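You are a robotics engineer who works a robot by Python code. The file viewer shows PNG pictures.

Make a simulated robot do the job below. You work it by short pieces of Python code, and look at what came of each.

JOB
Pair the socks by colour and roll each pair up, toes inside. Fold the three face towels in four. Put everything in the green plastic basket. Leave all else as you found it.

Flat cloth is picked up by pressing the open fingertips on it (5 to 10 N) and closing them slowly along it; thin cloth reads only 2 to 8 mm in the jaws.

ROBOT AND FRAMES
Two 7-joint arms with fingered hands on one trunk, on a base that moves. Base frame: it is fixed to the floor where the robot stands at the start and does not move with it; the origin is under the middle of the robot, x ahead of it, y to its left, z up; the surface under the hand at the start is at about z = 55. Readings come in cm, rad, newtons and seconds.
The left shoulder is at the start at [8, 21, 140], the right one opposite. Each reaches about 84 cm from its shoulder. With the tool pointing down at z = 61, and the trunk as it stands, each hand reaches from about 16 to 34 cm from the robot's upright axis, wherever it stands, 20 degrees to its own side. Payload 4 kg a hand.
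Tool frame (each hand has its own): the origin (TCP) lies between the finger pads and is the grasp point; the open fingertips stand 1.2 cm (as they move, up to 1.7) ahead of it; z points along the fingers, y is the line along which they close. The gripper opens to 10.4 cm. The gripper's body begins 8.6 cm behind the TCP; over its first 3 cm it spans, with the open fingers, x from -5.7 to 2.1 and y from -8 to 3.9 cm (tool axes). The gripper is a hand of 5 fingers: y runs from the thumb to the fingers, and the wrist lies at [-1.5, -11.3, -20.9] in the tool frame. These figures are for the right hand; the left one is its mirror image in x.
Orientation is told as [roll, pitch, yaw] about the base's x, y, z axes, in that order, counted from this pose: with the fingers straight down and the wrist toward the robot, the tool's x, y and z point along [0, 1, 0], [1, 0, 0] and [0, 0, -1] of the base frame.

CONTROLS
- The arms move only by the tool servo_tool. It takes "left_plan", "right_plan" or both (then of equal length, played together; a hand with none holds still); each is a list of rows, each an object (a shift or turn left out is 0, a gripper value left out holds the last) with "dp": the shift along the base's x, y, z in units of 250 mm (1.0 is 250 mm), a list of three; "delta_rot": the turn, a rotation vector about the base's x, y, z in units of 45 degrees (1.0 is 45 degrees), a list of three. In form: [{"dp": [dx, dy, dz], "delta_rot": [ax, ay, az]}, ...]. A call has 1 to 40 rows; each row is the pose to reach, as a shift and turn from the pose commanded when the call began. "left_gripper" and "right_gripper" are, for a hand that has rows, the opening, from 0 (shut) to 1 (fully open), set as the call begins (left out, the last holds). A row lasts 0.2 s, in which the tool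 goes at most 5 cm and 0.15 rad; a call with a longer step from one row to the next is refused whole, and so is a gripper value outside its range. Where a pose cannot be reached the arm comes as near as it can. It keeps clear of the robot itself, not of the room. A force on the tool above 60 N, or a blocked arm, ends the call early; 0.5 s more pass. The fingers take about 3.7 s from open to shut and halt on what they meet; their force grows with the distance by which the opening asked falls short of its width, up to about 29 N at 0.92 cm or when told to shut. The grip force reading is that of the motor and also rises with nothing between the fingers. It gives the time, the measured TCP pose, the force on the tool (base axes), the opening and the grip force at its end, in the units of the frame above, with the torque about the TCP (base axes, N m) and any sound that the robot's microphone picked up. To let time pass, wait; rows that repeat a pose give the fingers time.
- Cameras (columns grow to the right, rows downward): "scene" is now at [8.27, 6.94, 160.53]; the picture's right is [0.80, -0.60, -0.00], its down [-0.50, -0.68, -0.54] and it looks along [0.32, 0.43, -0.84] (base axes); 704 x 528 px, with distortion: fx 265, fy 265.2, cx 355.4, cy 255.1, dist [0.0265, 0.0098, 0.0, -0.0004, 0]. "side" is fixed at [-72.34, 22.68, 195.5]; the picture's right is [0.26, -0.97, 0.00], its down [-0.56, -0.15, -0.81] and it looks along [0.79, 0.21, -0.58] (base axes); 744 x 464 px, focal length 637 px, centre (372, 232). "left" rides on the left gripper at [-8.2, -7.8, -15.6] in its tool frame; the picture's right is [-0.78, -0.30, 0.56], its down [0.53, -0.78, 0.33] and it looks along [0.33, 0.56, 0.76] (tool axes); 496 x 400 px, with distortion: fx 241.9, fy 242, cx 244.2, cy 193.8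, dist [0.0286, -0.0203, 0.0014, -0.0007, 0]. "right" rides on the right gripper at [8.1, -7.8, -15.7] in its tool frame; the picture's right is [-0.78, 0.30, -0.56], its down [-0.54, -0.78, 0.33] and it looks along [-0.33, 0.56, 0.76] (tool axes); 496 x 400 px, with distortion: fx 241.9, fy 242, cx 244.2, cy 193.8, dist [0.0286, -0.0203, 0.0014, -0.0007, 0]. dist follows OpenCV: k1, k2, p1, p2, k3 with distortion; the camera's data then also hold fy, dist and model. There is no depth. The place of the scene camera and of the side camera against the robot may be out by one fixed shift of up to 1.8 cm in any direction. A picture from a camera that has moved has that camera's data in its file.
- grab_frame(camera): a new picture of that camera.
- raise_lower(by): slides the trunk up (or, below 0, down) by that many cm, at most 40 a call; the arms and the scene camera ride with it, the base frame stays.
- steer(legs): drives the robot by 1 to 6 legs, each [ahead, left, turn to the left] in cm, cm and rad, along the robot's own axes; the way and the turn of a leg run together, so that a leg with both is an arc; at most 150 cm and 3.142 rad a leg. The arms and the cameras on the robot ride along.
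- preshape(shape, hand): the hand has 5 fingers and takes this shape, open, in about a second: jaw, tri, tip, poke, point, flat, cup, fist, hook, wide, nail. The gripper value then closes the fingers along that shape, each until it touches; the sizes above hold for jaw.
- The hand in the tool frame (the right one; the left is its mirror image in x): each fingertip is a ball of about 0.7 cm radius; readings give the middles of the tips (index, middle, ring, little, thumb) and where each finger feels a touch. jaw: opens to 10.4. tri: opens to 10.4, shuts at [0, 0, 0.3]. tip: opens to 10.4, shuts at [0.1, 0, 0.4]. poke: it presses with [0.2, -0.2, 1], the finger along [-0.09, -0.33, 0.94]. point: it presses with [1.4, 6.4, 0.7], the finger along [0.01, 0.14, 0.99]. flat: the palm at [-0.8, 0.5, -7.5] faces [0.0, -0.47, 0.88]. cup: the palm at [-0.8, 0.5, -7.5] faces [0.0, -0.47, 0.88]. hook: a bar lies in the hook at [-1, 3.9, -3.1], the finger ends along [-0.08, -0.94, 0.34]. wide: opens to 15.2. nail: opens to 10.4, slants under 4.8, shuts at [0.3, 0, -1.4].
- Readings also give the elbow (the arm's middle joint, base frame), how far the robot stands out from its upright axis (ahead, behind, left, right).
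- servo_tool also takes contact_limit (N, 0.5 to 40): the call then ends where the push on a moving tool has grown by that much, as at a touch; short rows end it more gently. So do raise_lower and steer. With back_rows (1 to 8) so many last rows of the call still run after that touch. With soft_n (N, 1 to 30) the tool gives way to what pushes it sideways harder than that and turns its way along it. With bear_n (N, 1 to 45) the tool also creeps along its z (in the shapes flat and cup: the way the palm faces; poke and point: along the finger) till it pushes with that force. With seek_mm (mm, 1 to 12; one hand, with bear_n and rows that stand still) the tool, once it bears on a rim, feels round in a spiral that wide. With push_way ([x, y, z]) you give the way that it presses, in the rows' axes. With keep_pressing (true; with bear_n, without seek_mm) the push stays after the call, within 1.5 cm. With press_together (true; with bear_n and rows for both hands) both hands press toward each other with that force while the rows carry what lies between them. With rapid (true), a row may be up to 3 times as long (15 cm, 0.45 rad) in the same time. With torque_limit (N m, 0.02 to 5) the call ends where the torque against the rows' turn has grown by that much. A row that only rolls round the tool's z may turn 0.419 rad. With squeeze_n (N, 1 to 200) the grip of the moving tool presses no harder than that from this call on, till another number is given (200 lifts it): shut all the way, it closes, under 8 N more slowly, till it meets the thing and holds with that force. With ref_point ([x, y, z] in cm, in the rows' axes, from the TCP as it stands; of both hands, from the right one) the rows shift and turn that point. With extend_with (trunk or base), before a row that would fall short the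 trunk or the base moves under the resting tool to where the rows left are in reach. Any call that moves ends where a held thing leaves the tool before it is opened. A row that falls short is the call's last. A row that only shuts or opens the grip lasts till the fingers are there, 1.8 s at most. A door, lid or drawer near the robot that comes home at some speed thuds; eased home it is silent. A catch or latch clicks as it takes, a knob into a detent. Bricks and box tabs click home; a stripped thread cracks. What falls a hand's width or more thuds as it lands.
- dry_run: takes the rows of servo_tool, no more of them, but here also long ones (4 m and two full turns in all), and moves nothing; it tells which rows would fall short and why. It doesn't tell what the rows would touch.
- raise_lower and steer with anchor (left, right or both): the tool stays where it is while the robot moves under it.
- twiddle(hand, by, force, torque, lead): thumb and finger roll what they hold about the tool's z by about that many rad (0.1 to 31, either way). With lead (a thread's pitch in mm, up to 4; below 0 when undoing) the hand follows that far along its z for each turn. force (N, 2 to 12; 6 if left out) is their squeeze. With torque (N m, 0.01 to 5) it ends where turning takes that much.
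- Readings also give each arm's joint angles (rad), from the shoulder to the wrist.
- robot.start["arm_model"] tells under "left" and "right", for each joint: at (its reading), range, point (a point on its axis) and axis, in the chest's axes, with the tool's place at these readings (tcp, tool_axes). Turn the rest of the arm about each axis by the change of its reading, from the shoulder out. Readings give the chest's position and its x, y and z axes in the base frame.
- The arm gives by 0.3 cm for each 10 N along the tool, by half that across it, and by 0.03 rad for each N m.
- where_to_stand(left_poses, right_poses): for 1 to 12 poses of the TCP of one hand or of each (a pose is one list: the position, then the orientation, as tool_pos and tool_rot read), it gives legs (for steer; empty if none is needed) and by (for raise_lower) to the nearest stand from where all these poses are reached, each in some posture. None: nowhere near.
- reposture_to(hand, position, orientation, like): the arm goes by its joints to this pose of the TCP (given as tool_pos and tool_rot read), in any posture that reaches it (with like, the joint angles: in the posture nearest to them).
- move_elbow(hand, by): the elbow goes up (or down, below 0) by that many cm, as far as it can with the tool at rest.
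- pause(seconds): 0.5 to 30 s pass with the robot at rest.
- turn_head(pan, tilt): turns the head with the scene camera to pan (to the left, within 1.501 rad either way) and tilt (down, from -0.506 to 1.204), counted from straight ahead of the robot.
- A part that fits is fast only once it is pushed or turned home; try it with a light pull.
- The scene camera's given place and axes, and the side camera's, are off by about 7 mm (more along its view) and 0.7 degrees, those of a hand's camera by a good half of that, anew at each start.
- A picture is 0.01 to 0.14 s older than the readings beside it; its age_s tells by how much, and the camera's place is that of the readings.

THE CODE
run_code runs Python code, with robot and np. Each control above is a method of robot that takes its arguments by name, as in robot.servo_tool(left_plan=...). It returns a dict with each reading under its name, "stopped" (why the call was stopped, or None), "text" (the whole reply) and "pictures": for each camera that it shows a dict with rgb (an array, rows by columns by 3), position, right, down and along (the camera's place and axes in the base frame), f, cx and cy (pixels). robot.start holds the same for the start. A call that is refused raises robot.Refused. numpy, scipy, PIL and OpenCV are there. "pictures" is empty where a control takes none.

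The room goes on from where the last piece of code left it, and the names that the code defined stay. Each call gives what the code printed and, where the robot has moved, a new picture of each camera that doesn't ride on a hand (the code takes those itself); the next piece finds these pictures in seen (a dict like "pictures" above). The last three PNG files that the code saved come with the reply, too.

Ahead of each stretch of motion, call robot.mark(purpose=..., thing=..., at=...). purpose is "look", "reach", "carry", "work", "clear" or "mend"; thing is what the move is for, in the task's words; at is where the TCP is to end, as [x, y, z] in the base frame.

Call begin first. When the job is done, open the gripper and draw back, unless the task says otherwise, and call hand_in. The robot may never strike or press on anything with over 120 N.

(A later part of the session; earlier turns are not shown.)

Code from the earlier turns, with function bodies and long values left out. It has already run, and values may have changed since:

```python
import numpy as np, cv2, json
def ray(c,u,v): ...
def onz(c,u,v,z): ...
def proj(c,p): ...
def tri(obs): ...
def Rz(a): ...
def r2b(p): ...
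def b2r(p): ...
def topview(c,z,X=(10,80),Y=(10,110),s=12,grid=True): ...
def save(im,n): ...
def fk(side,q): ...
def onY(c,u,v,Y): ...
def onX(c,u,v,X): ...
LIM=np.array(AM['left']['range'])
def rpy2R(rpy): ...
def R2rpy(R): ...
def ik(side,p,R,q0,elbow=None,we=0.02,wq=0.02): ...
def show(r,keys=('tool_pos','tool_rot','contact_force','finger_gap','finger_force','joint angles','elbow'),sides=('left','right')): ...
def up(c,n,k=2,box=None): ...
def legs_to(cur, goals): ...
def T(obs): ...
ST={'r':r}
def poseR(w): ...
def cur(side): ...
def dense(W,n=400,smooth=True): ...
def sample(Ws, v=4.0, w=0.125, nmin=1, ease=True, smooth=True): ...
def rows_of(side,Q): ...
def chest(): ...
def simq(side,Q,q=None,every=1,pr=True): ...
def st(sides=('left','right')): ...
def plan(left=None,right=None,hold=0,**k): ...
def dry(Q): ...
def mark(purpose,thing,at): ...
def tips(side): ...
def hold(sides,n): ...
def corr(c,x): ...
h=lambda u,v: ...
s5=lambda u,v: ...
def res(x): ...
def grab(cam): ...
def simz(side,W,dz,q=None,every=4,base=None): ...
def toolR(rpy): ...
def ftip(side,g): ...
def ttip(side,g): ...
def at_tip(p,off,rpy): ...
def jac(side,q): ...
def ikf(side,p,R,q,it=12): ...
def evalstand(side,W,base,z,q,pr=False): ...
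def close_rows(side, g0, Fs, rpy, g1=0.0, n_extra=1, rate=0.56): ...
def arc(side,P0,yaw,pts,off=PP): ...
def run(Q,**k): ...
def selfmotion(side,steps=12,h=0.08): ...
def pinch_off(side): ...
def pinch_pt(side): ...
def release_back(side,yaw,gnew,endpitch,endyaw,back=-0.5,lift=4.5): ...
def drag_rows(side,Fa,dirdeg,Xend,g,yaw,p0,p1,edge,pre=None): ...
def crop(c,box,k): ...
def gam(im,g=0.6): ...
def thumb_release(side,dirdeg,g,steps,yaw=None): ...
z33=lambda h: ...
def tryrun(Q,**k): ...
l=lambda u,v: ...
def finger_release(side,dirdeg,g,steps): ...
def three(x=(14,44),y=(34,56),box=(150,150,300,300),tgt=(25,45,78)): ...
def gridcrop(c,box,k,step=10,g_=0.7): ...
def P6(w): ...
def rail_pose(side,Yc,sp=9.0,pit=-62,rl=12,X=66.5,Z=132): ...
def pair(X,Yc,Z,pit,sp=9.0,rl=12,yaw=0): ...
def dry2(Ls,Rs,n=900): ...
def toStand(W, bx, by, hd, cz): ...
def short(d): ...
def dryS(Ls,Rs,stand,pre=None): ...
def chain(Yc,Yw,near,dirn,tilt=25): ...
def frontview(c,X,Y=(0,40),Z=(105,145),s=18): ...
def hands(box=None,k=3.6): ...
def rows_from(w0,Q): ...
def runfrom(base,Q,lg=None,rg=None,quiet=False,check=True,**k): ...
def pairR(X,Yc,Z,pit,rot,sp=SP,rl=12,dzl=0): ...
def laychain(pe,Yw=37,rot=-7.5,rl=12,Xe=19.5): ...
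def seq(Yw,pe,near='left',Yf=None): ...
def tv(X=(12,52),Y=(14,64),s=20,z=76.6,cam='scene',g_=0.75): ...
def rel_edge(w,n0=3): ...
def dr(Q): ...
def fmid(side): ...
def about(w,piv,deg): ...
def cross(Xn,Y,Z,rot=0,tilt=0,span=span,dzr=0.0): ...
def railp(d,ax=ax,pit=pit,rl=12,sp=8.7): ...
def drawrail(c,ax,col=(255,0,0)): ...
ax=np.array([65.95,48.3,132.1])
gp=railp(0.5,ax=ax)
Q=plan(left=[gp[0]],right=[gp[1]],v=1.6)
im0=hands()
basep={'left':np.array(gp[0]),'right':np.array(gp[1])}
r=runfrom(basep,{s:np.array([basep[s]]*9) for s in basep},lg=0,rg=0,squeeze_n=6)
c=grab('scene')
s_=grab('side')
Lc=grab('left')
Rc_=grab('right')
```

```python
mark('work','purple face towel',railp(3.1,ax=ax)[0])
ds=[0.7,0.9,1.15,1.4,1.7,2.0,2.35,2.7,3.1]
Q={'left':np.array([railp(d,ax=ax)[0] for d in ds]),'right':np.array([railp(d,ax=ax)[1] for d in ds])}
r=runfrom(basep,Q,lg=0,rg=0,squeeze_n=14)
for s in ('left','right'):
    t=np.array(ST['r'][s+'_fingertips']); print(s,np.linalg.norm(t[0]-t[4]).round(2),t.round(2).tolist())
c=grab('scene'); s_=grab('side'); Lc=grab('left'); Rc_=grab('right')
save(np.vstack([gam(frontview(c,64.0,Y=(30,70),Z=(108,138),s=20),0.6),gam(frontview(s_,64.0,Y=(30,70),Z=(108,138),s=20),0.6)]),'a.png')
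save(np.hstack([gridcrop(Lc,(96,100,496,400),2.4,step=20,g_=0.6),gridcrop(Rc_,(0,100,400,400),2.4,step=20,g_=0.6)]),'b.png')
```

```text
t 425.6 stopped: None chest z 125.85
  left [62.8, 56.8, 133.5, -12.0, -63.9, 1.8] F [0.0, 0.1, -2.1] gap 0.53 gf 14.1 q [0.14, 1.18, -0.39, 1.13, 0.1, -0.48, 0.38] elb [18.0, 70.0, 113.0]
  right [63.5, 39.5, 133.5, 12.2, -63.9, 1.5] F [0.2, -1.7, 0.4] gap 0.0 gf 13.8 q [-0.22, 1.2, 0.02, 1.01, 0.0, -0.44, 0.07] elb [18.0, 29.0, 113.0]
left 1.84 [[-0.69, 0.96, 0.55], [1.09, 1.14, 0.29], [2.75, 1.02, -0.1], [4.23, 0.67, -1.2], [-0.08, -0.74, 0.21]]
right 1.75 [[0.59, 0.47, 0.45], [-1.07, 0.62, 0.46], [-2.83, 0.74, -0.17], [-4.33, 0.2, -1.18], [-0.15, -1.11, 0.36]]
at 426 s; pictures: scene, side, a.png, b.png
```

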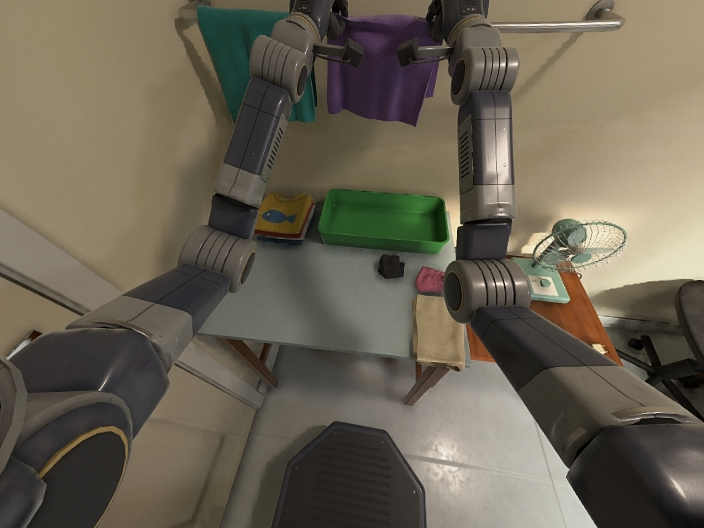

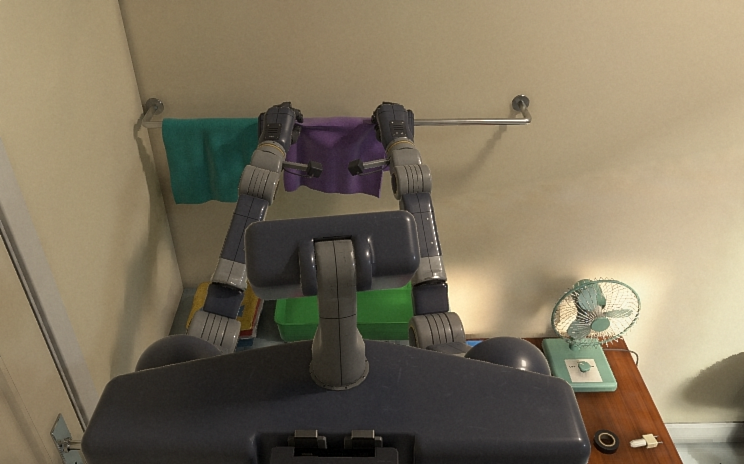

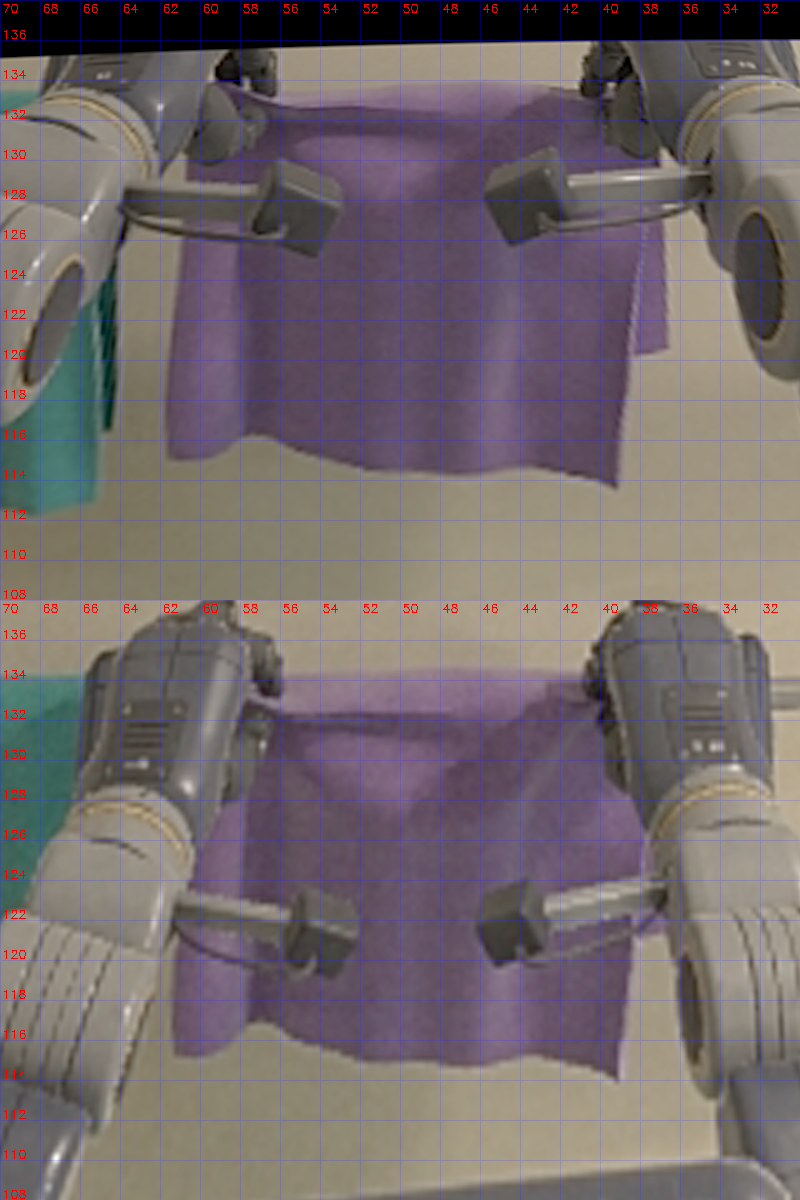

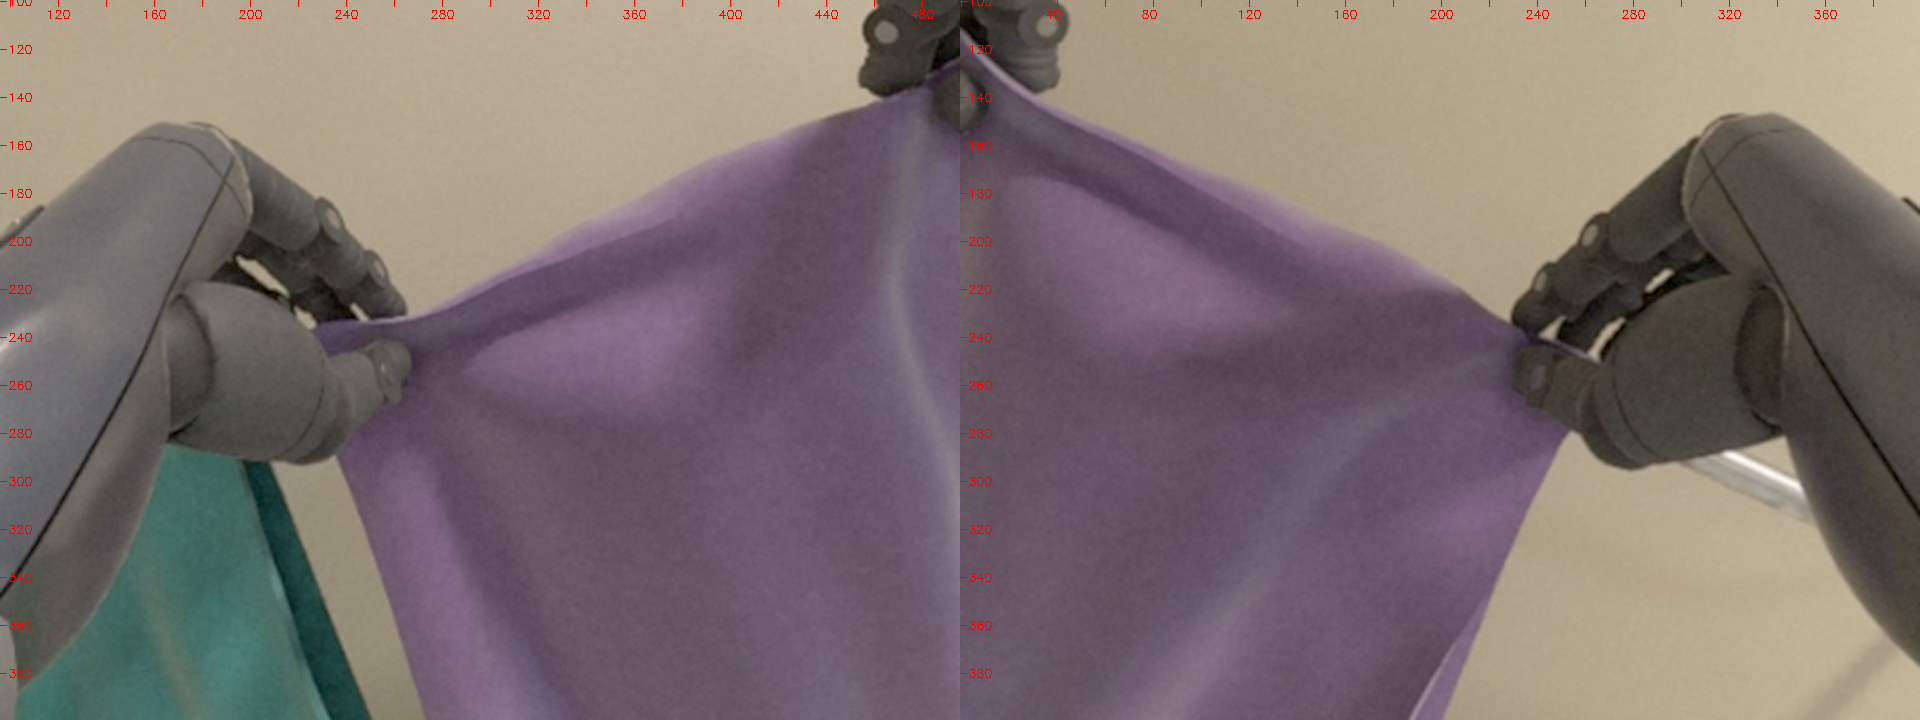

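```python
def on_tool_y(c,side,u,v,y0):
    o,rr=ray(c,u,v); r_=ST['r']; Rt=rpy2R(r_[side+'_tool_rot']); p0=np.array(r_[side+'_tool_pos'])
    o=Rt.T@(o-p0); rr=Rt.T@rr; return (o+rr*(y0-o[1])/rr[1]).round(2)
for uv in [(228,235),(245,234),(260,232.5),(275,230)]: print('L',uv,on_tool_y(Lc,'left',*uv,0.15))
for uv in [(228,237),(240,240),(252,243),(264,247)]: print('R',uv,on_tool_y(Rc_,'right',*uv,-0.25))
save(np.hstack([gridcrop(Lc,(210,210,300,280),10,g_=0.5),gridcrop(Rc_,(196,210,286,280),10,g_=0.5)]),'a.png')
save(np.hstack([gridcrop(Lc,(436,100,496,170),12,g_=0.5),gridcrop(Rc_,(0,100,60,170),12,g_=0.5)]),'b.png')
```

```text
L (228, 235) [ 0.21  0.15 -2.46]
L (245, 234) [-0.49  0.15 -1.28]
L (260, 232.5) [-1.2   0.15 -0.25]
L (275, 230) [-2.05  0.15  0.69]
R (228, 237) [ 1.19 -0.25  0.65]
R (240, 240) [ 0.45 -0.25  0.02]
R (252, 243) [-0.26 -0.25 -0.6 ]
R (264, 247) [-1.07 -0.25 -1.08]
at 426 s; pictures: a.png, b.png
```

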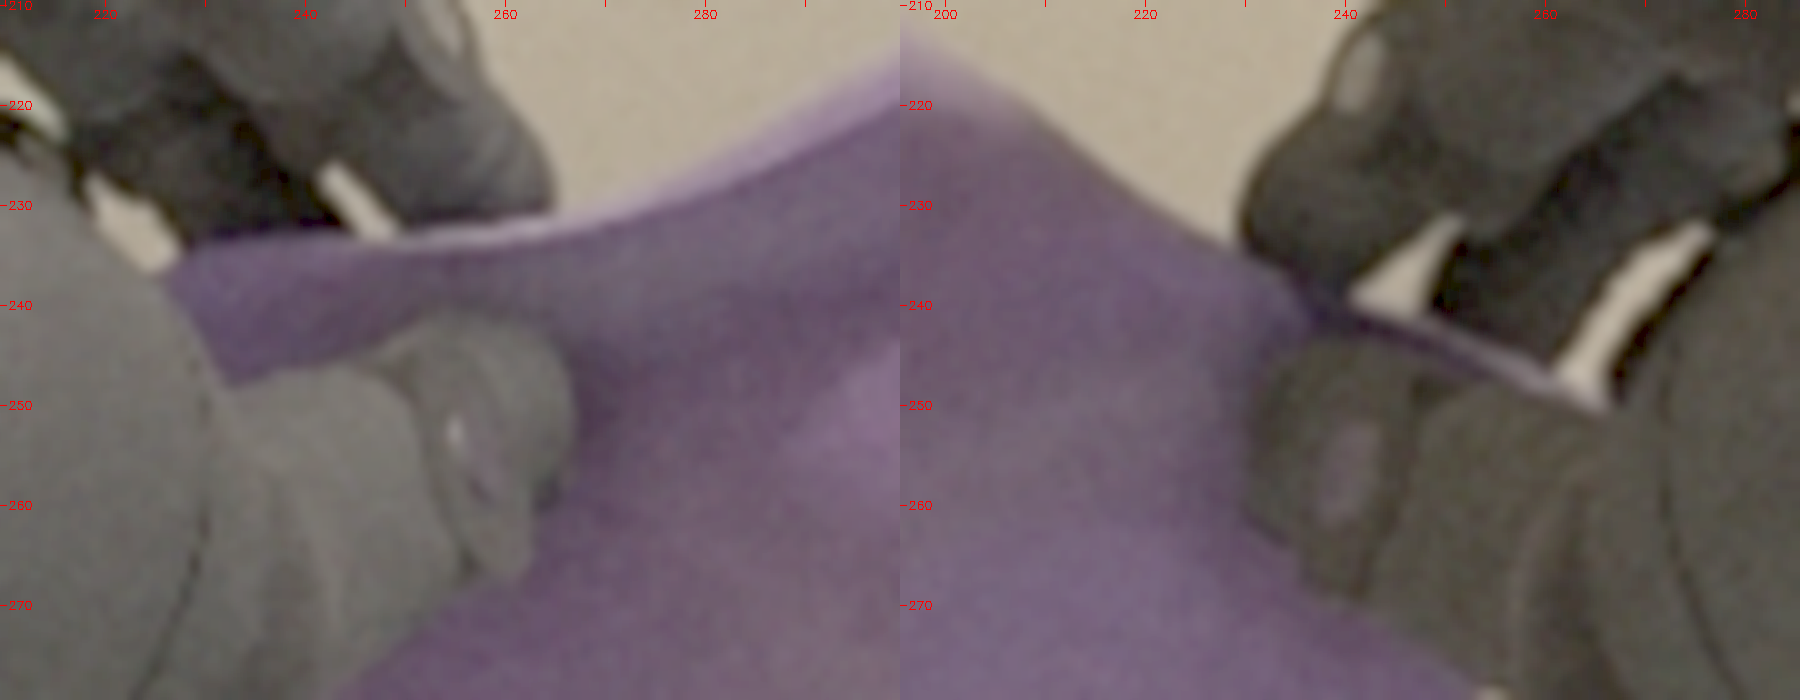

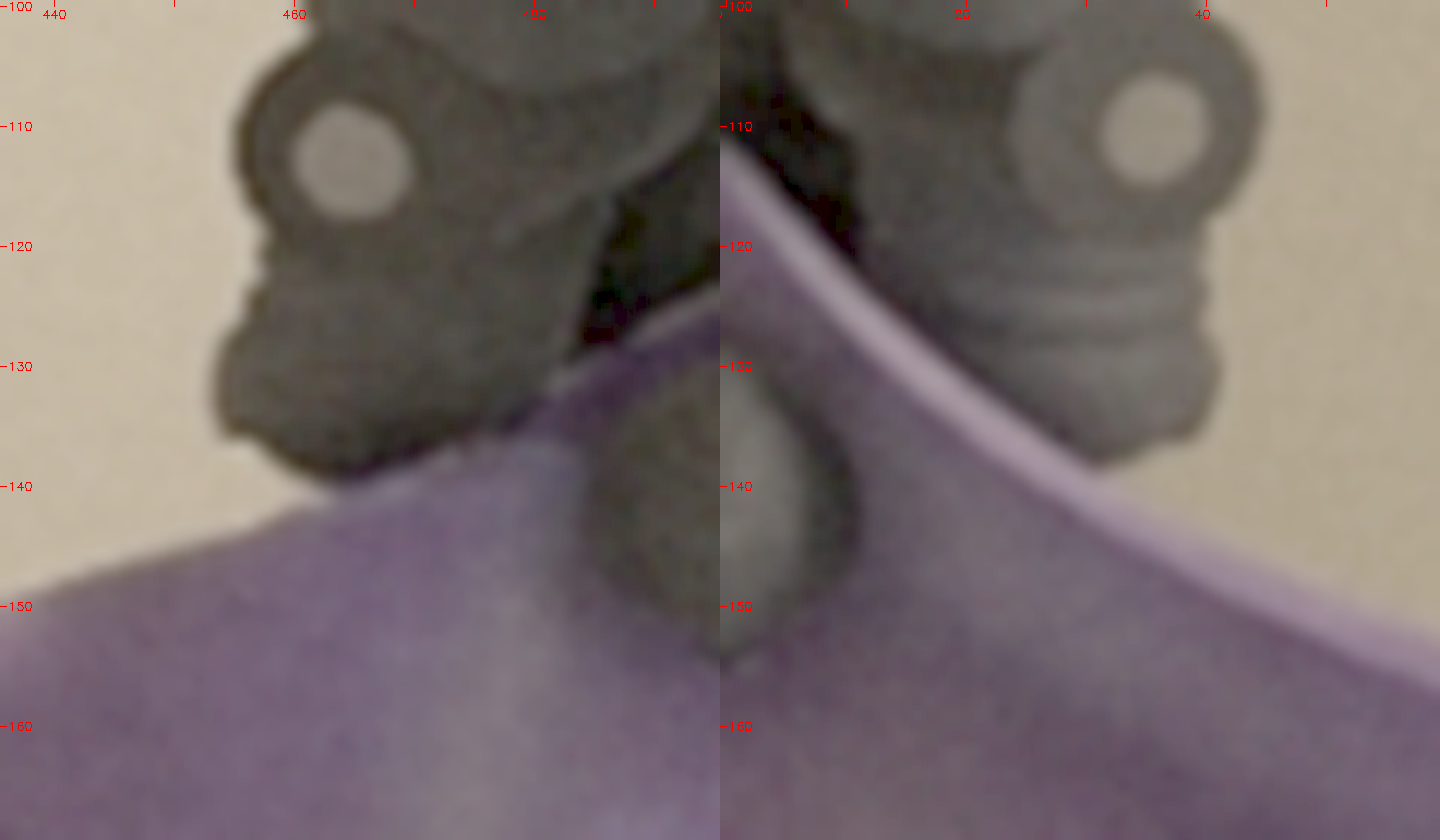

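```python
def pulloff(Y0,Yw,sp=8.7,sp2=9.0):
    return [pairR(57.5,Y0,139.3,-62,2,sp=sp),pairR(49,Y0+0.1*(Yw-Y0),141.5,-60,2,sp=sp),pairR(43,Y0+0.3*(Yw-Y0),133,-55,2,sp=(sp+sp2)/2),pairR(43,Y0+0.8*(Yw-Y0),115,-46,2,sp=sp2),pairR(43,Yw,103,-41,2,sp=sp2)]
def laydown(Yw,sp=9.0,Xe=17.6,rot=2,rl=12):
    return [pairR(Xe+23.2,Yw,97.6,-39,rot,sp=sp,rl=rl),pairR(Xe+20.4,Yw,95,-38,rot,sp=sp,rl=rl),pairR(Xe+14.4,Yw,91.2,-36,rot,sp=sp,rl=rl),pairR(Xe+7.4,Yw,85.3,-34,rot,sp=sp,rl=rl),pairR(Xe+2.7,Yw,80.3,-32,rot,sp=sp,rl=rl),pairR(Xe,Yw,77.6,-32,rot,sp=sp,rl=rl)]
for Yw in (50,54,57):
    W=pulloff(48.2,Yw)+laydown(Yw)
    Q=plan(left=[a for a,b in W],right=[b for a,b in W],v=4.4,w=0.14)
    print(Yw,len(Q['left']),dr(Q))
    q=simq('left',Q['left'],every=8); q2=simq('right',Q['right'],every=8)
    Wc=[([22,Yw+3,86,0,-15,-8],[24,Yw-9,86,0,-15,8]),([22,Yw+2,84,0,-5,-50],[30,Yw-4,84,0,-5,55]),cross(22,Yw,81,2),cross(22,Yw,77.8,2),cross(22,Yw,91,2),cross(21,38,78.5,2,21)]
    Qc=sample({'left':[W[-1][0]]+[a for a,b in Wc],'right':[W[-1][1]]+[b for a,b in Wc]})
    print('cross'); simq('left',Qc['left'],q=q,every=5); simq('right',Qc['right'],q=q2,every=5)
print(LIM)
```

```text
50 23 OK
[ 62.  57. 135. -12. -63.   2.] [ 0.15  1.2  -0.39  1.17  0.12 -0.54  0.37] 0.0 [ 18.  70. 113.]
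[ 43.  58. 124. -12. -50.   2.] [ 0.33  0.71 -0.46  2.02  0.12 -1.11  0.37] 0.0 [  8.  72. 102.]
[ 35.  59.  93. -12. -37.   2.] [ 0.44 -0.2  -0.39  1.88  0.39 -0.43 -0.3 ] 0.0 [-16.  62.  97.]
[ 17.  59.  78. -12. -32.   2.] [-0.42 -0.68  0.06  1.66  0.74  0.31 -0.41] 0.0 [-28.  73. 104.]
[ 62.  39. 135.  12. -63.   2.] [-0.22  1.22  0.03  1.05 -0.01 -0.5   0.08] 0.0 [ 18.  29. 114.]
[ 43.  40. 124.  12. -50.   2.] [-0.36  0.7   0.01  1.9  -0.17 -1.07  0.21] 0.0 [  8.  29. 102.]
[ 35.  41.  93.  12. -37.   2.] [-0.46 -0.05 -0.    1.77 -0.55 -0.48  0.74] 0.0 [-12.  21.  96.]
[ 18.  41.  78.  12. -32.   2.] [-0.55 -0.47 -0.23  1.58 -1.74 -0.56  2.05] 0.0 [-22.  14. 100.]
cross
[ 18.  58.  79. -10. -29.   1.] [-0.17 -0.67 -0.04  1.75  0.71  0.12 -0.53] 0.0 [-29.  68. 104.]
[ 22.  53.  86.   0. -10. -21.] [ 0.74 -0.48 -0.72  2.03  0.12 -0.93 -0.6 ] 0.0 [-21.  56. 100.]
[ 22.  52.  84.   0.  -5. -51.] [ 0.69 -0.15 -0.68  1.87  0.49 -1.3  -0.94] 0.0 [-14.  62.  96.]
[ 22.  50.  82.   0.  -0. -85.] [ 0.57  0.19 -0.78  1.6   0.76 -1.52 -1.23] 0.0 [-6. 68. 96.]
[ 22.  49.  91.   0.   1. -90.] [ 0.49  0.37 -0.77  1.75  0.87 -1.72 -1.02] 0.0 [-1. 71. 97.]
[ 21.  38.  78.   0.  21. -90.] [-0.06  0.53 -0.94  1.27  0.59 -1.37 -0.63] 0.0 [ 6. 66. 99.]
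[ 19.  41.  79.  10. -29.   2.] [-0.5  -0.46 -0.25  1.66 -1.5  -0.54  1.76] 0.0 [-22.  15. 100.]
[ 27.  42.  86.   0. -10.  22.] [-0.49 -0.05 -0.02  1.83 -0.12 -0.97  0.16] 0.0 [-12.  21.  96.]
[30. 46. 84.  0. -5. 56.] [-0.36  0.26  0.02  1.5   0.44 -1.17 -0.69] 0.0 [-4. 25. 96.]
[33. 50. 82.  0. -0. 87.] [-0.32  0.61 -0.04  0.99  0.63 -1.35 -1.23] 0.0 [  6.  28. 100.]
[33. 50. 91.  0. -1. 91.] [-0.31  0.71 -0.05  1.12  0.64 -1.58 -1.14] 0.0 [  8.  28. 102.]
[ 32.  38.  78.   0. -21.  91.] [-0.01  0.53  0.14  0.81  0.93 -1.54 -1.83] 0.0 [ 5. 23. 99.]
54 23 OK
[ 62.  57. 135. -12. -63.   2.] [ 0.15  1.2  -0.39  1.17  0.12 -0.54  0.37] 0.0 [ 18.  70. 113.]
[ 43.  60. 124. -12. -50.   2.] [ 0.38  0.71 -0.43  2.02  0.2  -1.1   0.31] 0.0 [  8.  72. 102.]
[ 35.  63.  93. -12. -37.   2.] [ 0.59 -0.19 -0.37  1.87  0.68 -0.53 -0.6 ] 0.0 [-15.  61.  97.]
[ 17.  63.  78. -12. -32.   2.] [ 0.59 -0.65 -0.02  1.65  1.72 -0.67 -1.87] 0.0 [-25.  54. 103.]
[ 62.  39. 135.  12. -63.   2.] [-0.22  1.22  0.03  1.05 -0.01 -0.5   0.08] 0.0 [ 18.  29. 114.]
[ 43.  42. 124.  12. -50.   2.] [-0.41  0.72 -0.01  1.87 -0.24 -1.06  0.27] 0.0 [  8.  30. 102.]
[ 35.  45.  93.  12. -37.   2.] [-0.58  0.02 -0.01  1.7  -0.74 -0.57  0.93] 0.0 [-10.  22.  96.]
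[ 18.  45.  78.  12. -32.   2.] [-0.73 -0.35 -0.26  1.51 -1.57 -0.74  1.96] 0.0 [-18.  14.  98.]
cross
[ 18.  62.  79. -10. -29.   1.] [ 0.57 -0.68 -0.08  1.75  1.56 -0.55 -1.72] 0.0 [-26.  54. 104.]
[ 22.  57.  86.   0. -10. -21.] [ 1.23 -0.66 -0.79  2.05  0.26 -1.08 -1.1 ] 0.0 [-17.  47. 103.]
[ 22.  56.  84.   0.  -5. -50.] [ 1.26 -0.24 -0.99  1.88  0.47 -1.45 -1.18] 0.0 [-13.  57.  97.]
[ 22.  54.  82.   0.  -1. -84.] [ 0.99  0.26 -1.15  1.62  0.87 -1.52 -1.25] 0.0 [-6. 72. 97.]
[ 22.  54.  91.   0.   0. -90.] [ 0.84  0.47 -1.07  1.76  1.04 -1.67 -1.05] 0.0 [-2. 75. 99.]
[ 21.  39.  80.   0.  20. -90.] [ 0.11  0.61 -1.17  1.34  0.72 -1.34 -0.57] 0.0 [  7.  68. 101.]
[ 21.  38.  78.   0.  21. -90.] [ 0.04  0.63 -1.17  1.27  0.71 -1.31 -0.55] 0.0 [  8.  67. 101.]
[ 19.  45.  79.  10. -29.   2.] [-0.71 -0.33 -0.26  1.59 -1.39 -0.75  1.75] 0.0 [-17.  15.  98.]
[ 27.  46.  86.   0. -10.  21.] [-0.56  0.03 -0.08  1.76 -0.24 -0.99  0.32] 0.0 [-10.  22.  96.]
[30. 50. 84.  0. -5. 55.] [-0.41  0.3  -0.05  1.45  0.39 -1.11 -0.56] 0.0 [-2. 26. 97.]
[33. 54. 82.  0. -1. 86.] [-0.37  0.66 -0.11  0.92  0.65 -1.27 -1.14] 0.0 [  7.  29. 101.]
[33. 54. 91.  0.  0. 91.] [-0.37  0.78 -0.12  1.03  0.66 -1.49 -1.07] 0.0 [  9.  30. 103.]
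[ 32.  39.  80.   0. -20.  91.] [-0.01  0.52  0.08  0.88  0.94 -1.53 -1.75] 0.0 [ 4. 23. 99.]
[ 32.  38.  78.   0. -21.  91.] [ 0.01  0.53  0.09  0.81  0.96 -1.53 -1.82] 0.0 [ 5. 23. 99.]
57 23 OK
[ 62.  57. 135. -12. -63.   2.] [ 0.15  1.2  -0.39  1.17  0.12 -0.55  0.37] 0.0 [ 18.  70. 113.]
[ 43.  62. 124. -12. -51.   2.] [ 0.42  0.7  -0.41  2.02  0.26 -1.09  0.27] 0.0 [  7.  73. 102.]
[ 35.  66.  93. -12. -37.   2.] [ 0.69 -0.16 -0.36  1.85  0.82 -0.61 -0.73] 0.0 [-14.  61.  97.]
[ 17.  66.  78. -12. -32.   2.] [ 0.75 -0.6   0.03  1.64  1.58 -0.84 -1.79] 0.0 [-22.  52. 102.]
[ 62.  39. 135.  12. -63.   2.] [-0.22  1.22  0.03  1.05 -0.01 -0.5   0.08] 0.0 [ 18.  29. 114.]
[ 43.  44. 124.  12. -51.   2.] [-0.44  0.73 -0.03  1.84 -0.29 -1.06  0.31] 0.0 [  8.  31. 102.]
[ 36.  48.  93.  12. -37.   2.] [-0.64  0.09 -0.03  1.64 -0.83 -0.63  1.03] 0.0 [-8. 23. 96.]
[ 18.  48.  78.  12. -32.   2.] [-0.83 -0.25 -0.28  1.46 -1.48 -0.85  1.93] 0.0 [-15.  16.  97.]
cross
[ 18.  65.  79. -10. -29.   1.] [ 0.74 -0.63 -0.04  1.74  1.45 -0.74 -1.67] 0.0 [-23.  52. 103.]
[ 22.  60.  86.   0. -10. -22.] [ 1.13 -0.51 -0.69  2.04  0.36 -1.14 -1.03] 0.0 [-17.  51. 100.]
[ 22.  59.  84.   0.  -5. -52.] [ 1.08 -0.12 -0.78  1.85  0.59 -1.49 -1.18] 0.0 [-12.  61.  96.]
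[ 22.  57.  82.   0.  -0. -87.] [ 0.89  0.23 -0.92  1.58  0.83 -1.63 -1.4 ] 0.0 [-6. 70. 96.]
[ 22.  55.  90.   0.   2. -90.] [ 0.75  0.4  -0.9   1.76  0.94 -1.77 -1.12] 0.0 [-2. 73. 98.]
[ 21.  39.  80.   0.  20. -90.] [ 0.06  0.55 -1.05  1.34  0.65 -1.38 -0.62] 0.0 [  6.  67. 100.]
[ 21.  38.  78.   0.  21. -90.] [-0.01  0.58 -1.05  1.27  0.65 -1.34 -0.59] 0.0 [  7.  66. 100.]
[ 19.  48.  79.  10. -29.   2.] [-0.81 -0.23 -0.27  1.53 -1.33 -0.86  1.74] 0.0 [-15.  16.  97.]
[ 27.  49.  86.   0. -10.  22.] [-0.61  0.09 -0.11  1.69 -0.28 -1.01  0.39] 0.0 [-8. 23. 96.]
[30. 53. 84.  0. -5. 57.] [-0.44  0.37 -0.1   1.37  0.37 -1.08 -0.52] 0.0 [-1. 26. 97.]
[33. 57. 82.  0. -0. 89.] [-0.42  0.75 -0.14  0.78  0.68 -1.21 -1.15] 0.0 [  8.  30. 102.]
[33. 56. 90.  0. -2. 91.] [-0.38  0.78 -0.14  1.    0.69 -1.45 -1.07] 0.0 [  9.  30. 103.]
[ 32.  39.  80.   0. -20.  91.] [-0.    0.52  0.06  0.87  0.96 -1.52 -1.75] 0.0 [ 4. 23. 99.]
[ 32.  38.  78.   0. -21.  91.] [ 0.03  0.53  0.07  0.81  0.97 -1.53 -1.82] 0.0 [ 5. 23. 99.]
[[-1.8675   1.8675 ]
 [-1.15192  2.16421]
 [-2.56563  2.56563]
 [ 0.03491  2.56563]
 [-2.86234  2.86234]
 [-2.00713  2.00713]
 [-3.00197  3.00197]]
at 427 s; pictures: scene, side
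```

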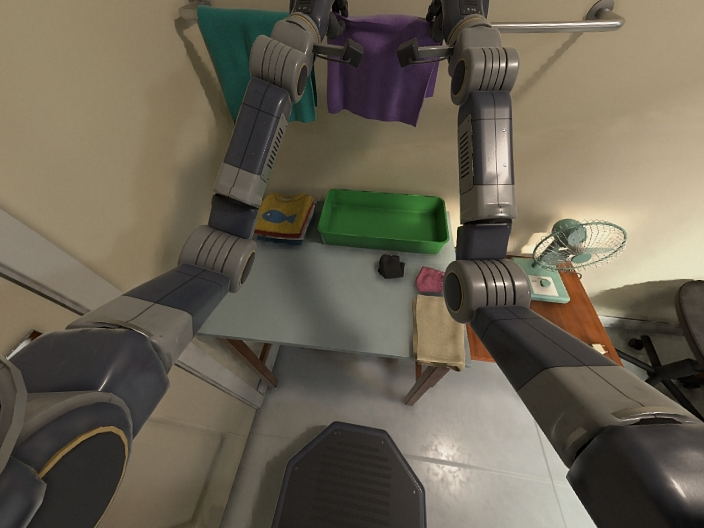

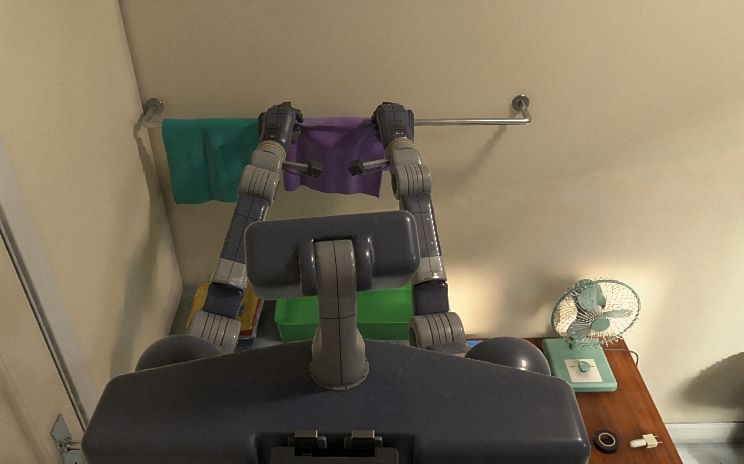

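```python
Yw=51
W=pulloff(48.2,Yw)
mark('carry','purple face towel',laydown(Yw)[-1][0])
Q=plan(left=[a for a,b in W],right=[b for a,b in W],v=3.0)
r=tryrun(Q,lg=0,rg=0,squeeze_n=14)
for s in ('left','right'):
    t=np.array(ST['r'][s+'_fingertips']); print(s,np.linalg.norm(t[0]-t[4]).round(2))
c=grab('scene'); Lc=grab('left'); Rc_=grab('right')
save(np.hstack([gam(crop(c,(280,170,480,320),5),0.6),gam(frontview(c,43.5,Y=(32,70),Z=(72,109.5),s=20)[:750],0.6)]),'a.png')
save(np.hstack([gridcrop(Lc,(96,100,496,400),2.4,step=20,g_=0.6),gridcrop(Rc_,(0,100,400,400),2.4,step=20,g_=0.6)]),'b.png')
```

```text
t 431.6 stopped: None chest z 125.85
  left [42.6, 60.0, 103.0, -12.5, -41.1, 2.6] F [-0.5, 0.5, -1.5] gap 0.44 gf 14.1 q [0.45, 0.19, -0.5, 1.85, 0.17, -0.64, 0.1] elb [-6.0, 68.0, 96.0]
  right [43.2, 42.0, 103.0, 11.9, -41.2, 2.0] F [0.2, -0.7, -1.3] gap 0.0 gf 14.0 q [-0.41, 0.28, 0.02, 1.72, -0.3, -0.64, 0.43] elb [-3.0, 26.0, 96.0]
left 1.67
right 1.76
at 432 s; pictures: scene, side, a.png, b.png
```

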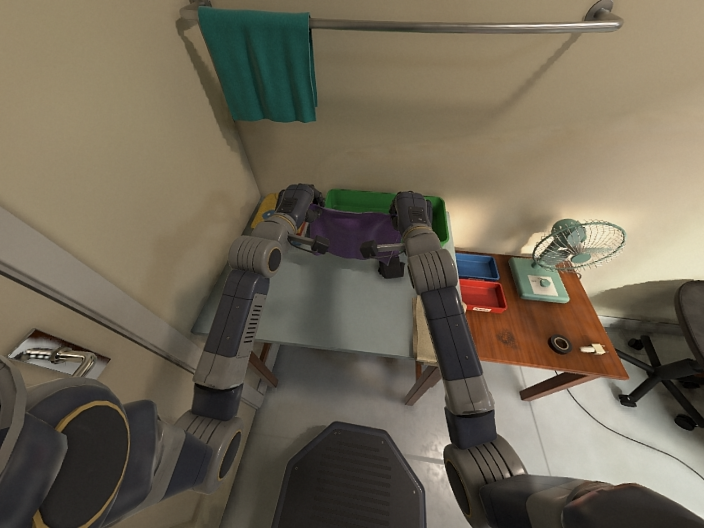

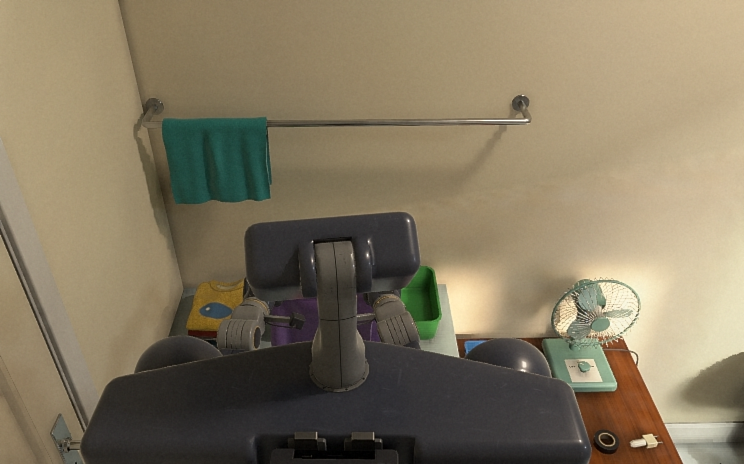

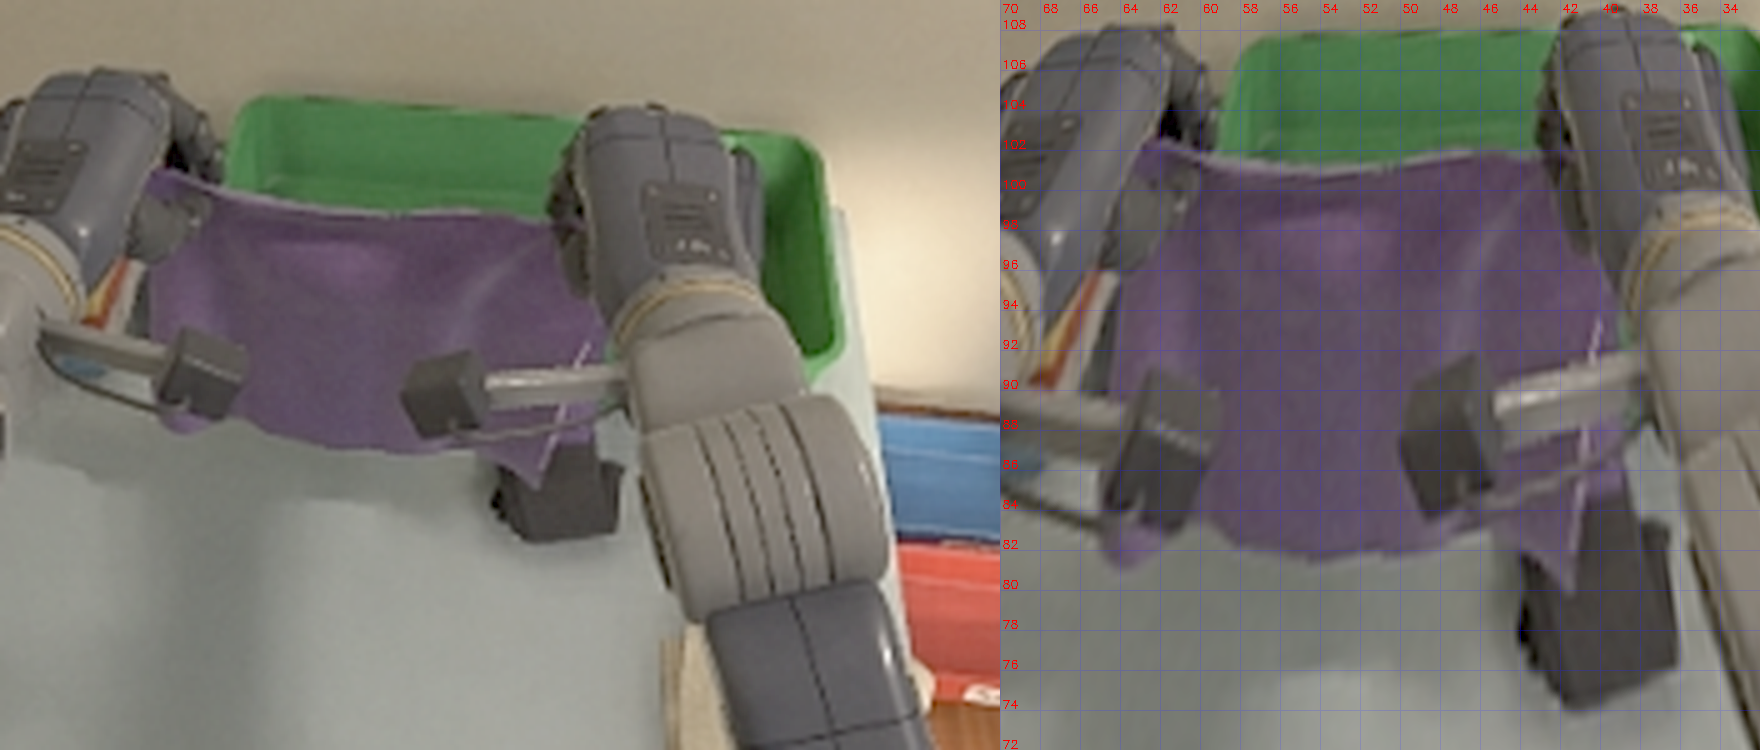

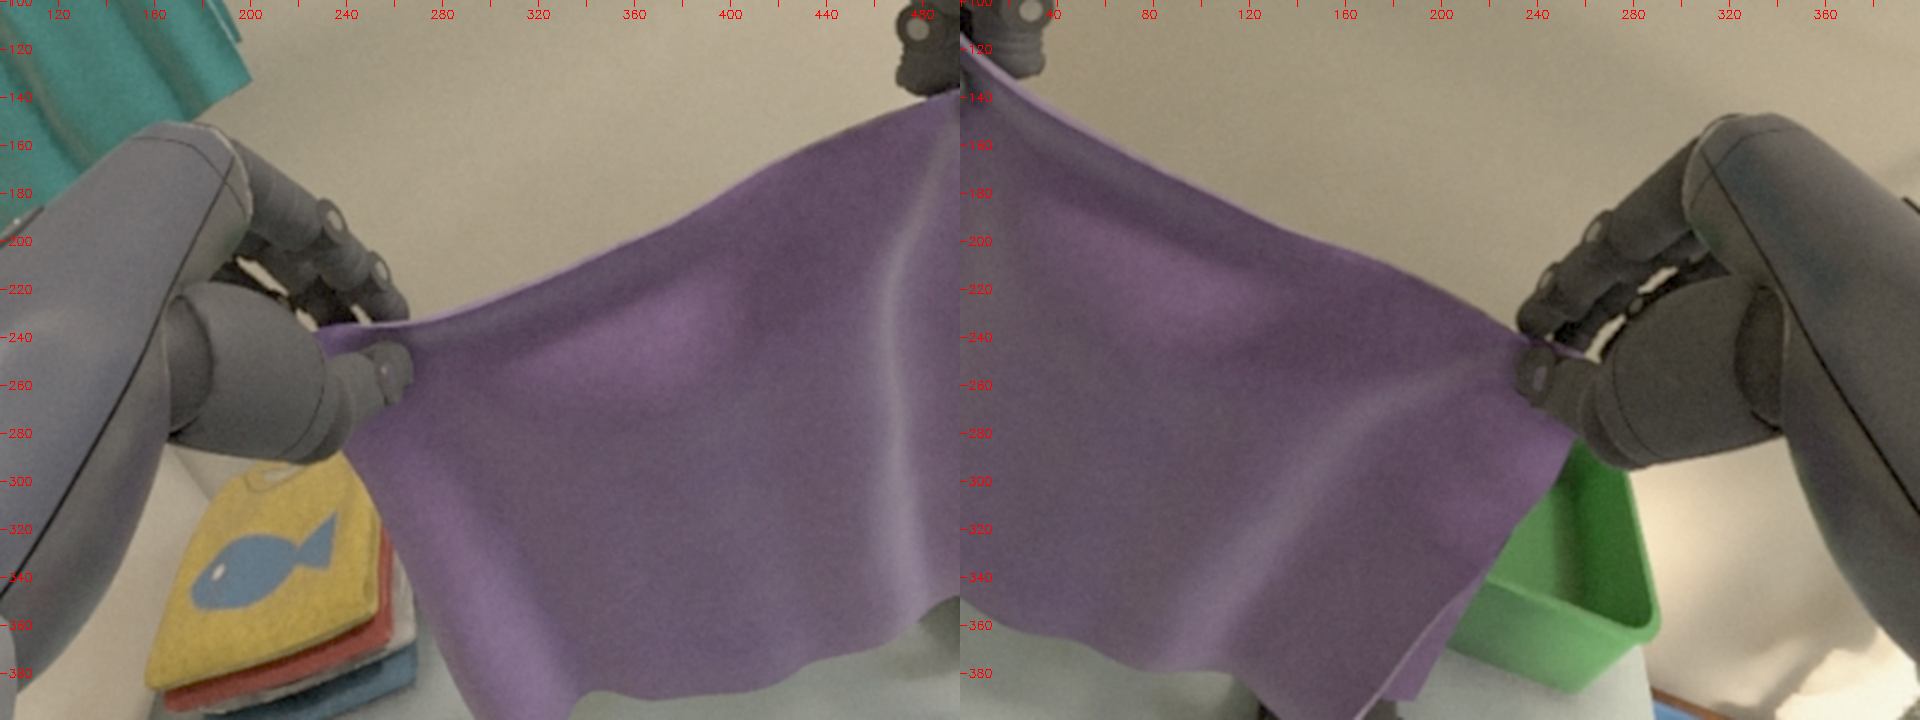

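```python
W=[pairR(42.3,Yw,98.6,-40,1.5,sp=9),pairR(40.6,Yw,96,-39,1,sp=9),pairR(37,Yw,94.2,-38,0.5,sp=9),pairR(31,Yw,91,-36,0,sp=9),pairR(24.6,Yw,85.3,-34,0,sp=9),pairR(20.2,Yw,80.4,-32,0,sp=9),pairR(17.8,Yw,77.7,-32,0,sp=9)]
Q=plan(left=[a for a,b in W],right=[b for a,b in W],v=1.7)
r=tryrun(Q,lg=0,rg=0,squeeze_n=14)
c=grab('scene'); Lc=grab('left'); Rc_=grab('right')
save(gam(topview(c,76.8,X=(10,52),Y=(28,72),s=22),0.6),'a.png')
save(np.hstack([gridcrop(Lc,(96,0,496,400),2.2,step=20,g_=0.6),gridcrop(Rc_,(0,0,400,400),2.2,step=20,g_=0.6)]),'b.png')
```

```text
t 439.8 stopped: None chest z 125.86
  left [17.9, 60.0, 77.8, -11.5, -32.2, -0.5] F [0.6, -0.2, 1.0] gap 0.41 gf 14.1 q [0.35, -0.66, -0.05, 1.66, 1.91, -0.47, -1.98] elb [-28.0, 58.0, 103.0]
  right [17.8, 42.0, 77.8, 12.1, -32.0, -0.0] F [-1.3, -1.3, 2.2] gap 0.0 gf 13.9 q [-0.61, -0.43, -0.26, 1.56, -1.65, -0.66, 2.0] elb [-21.0, 14.0, 99.0]
at 440 s; pictures: scene, side, a.png, b.png
```

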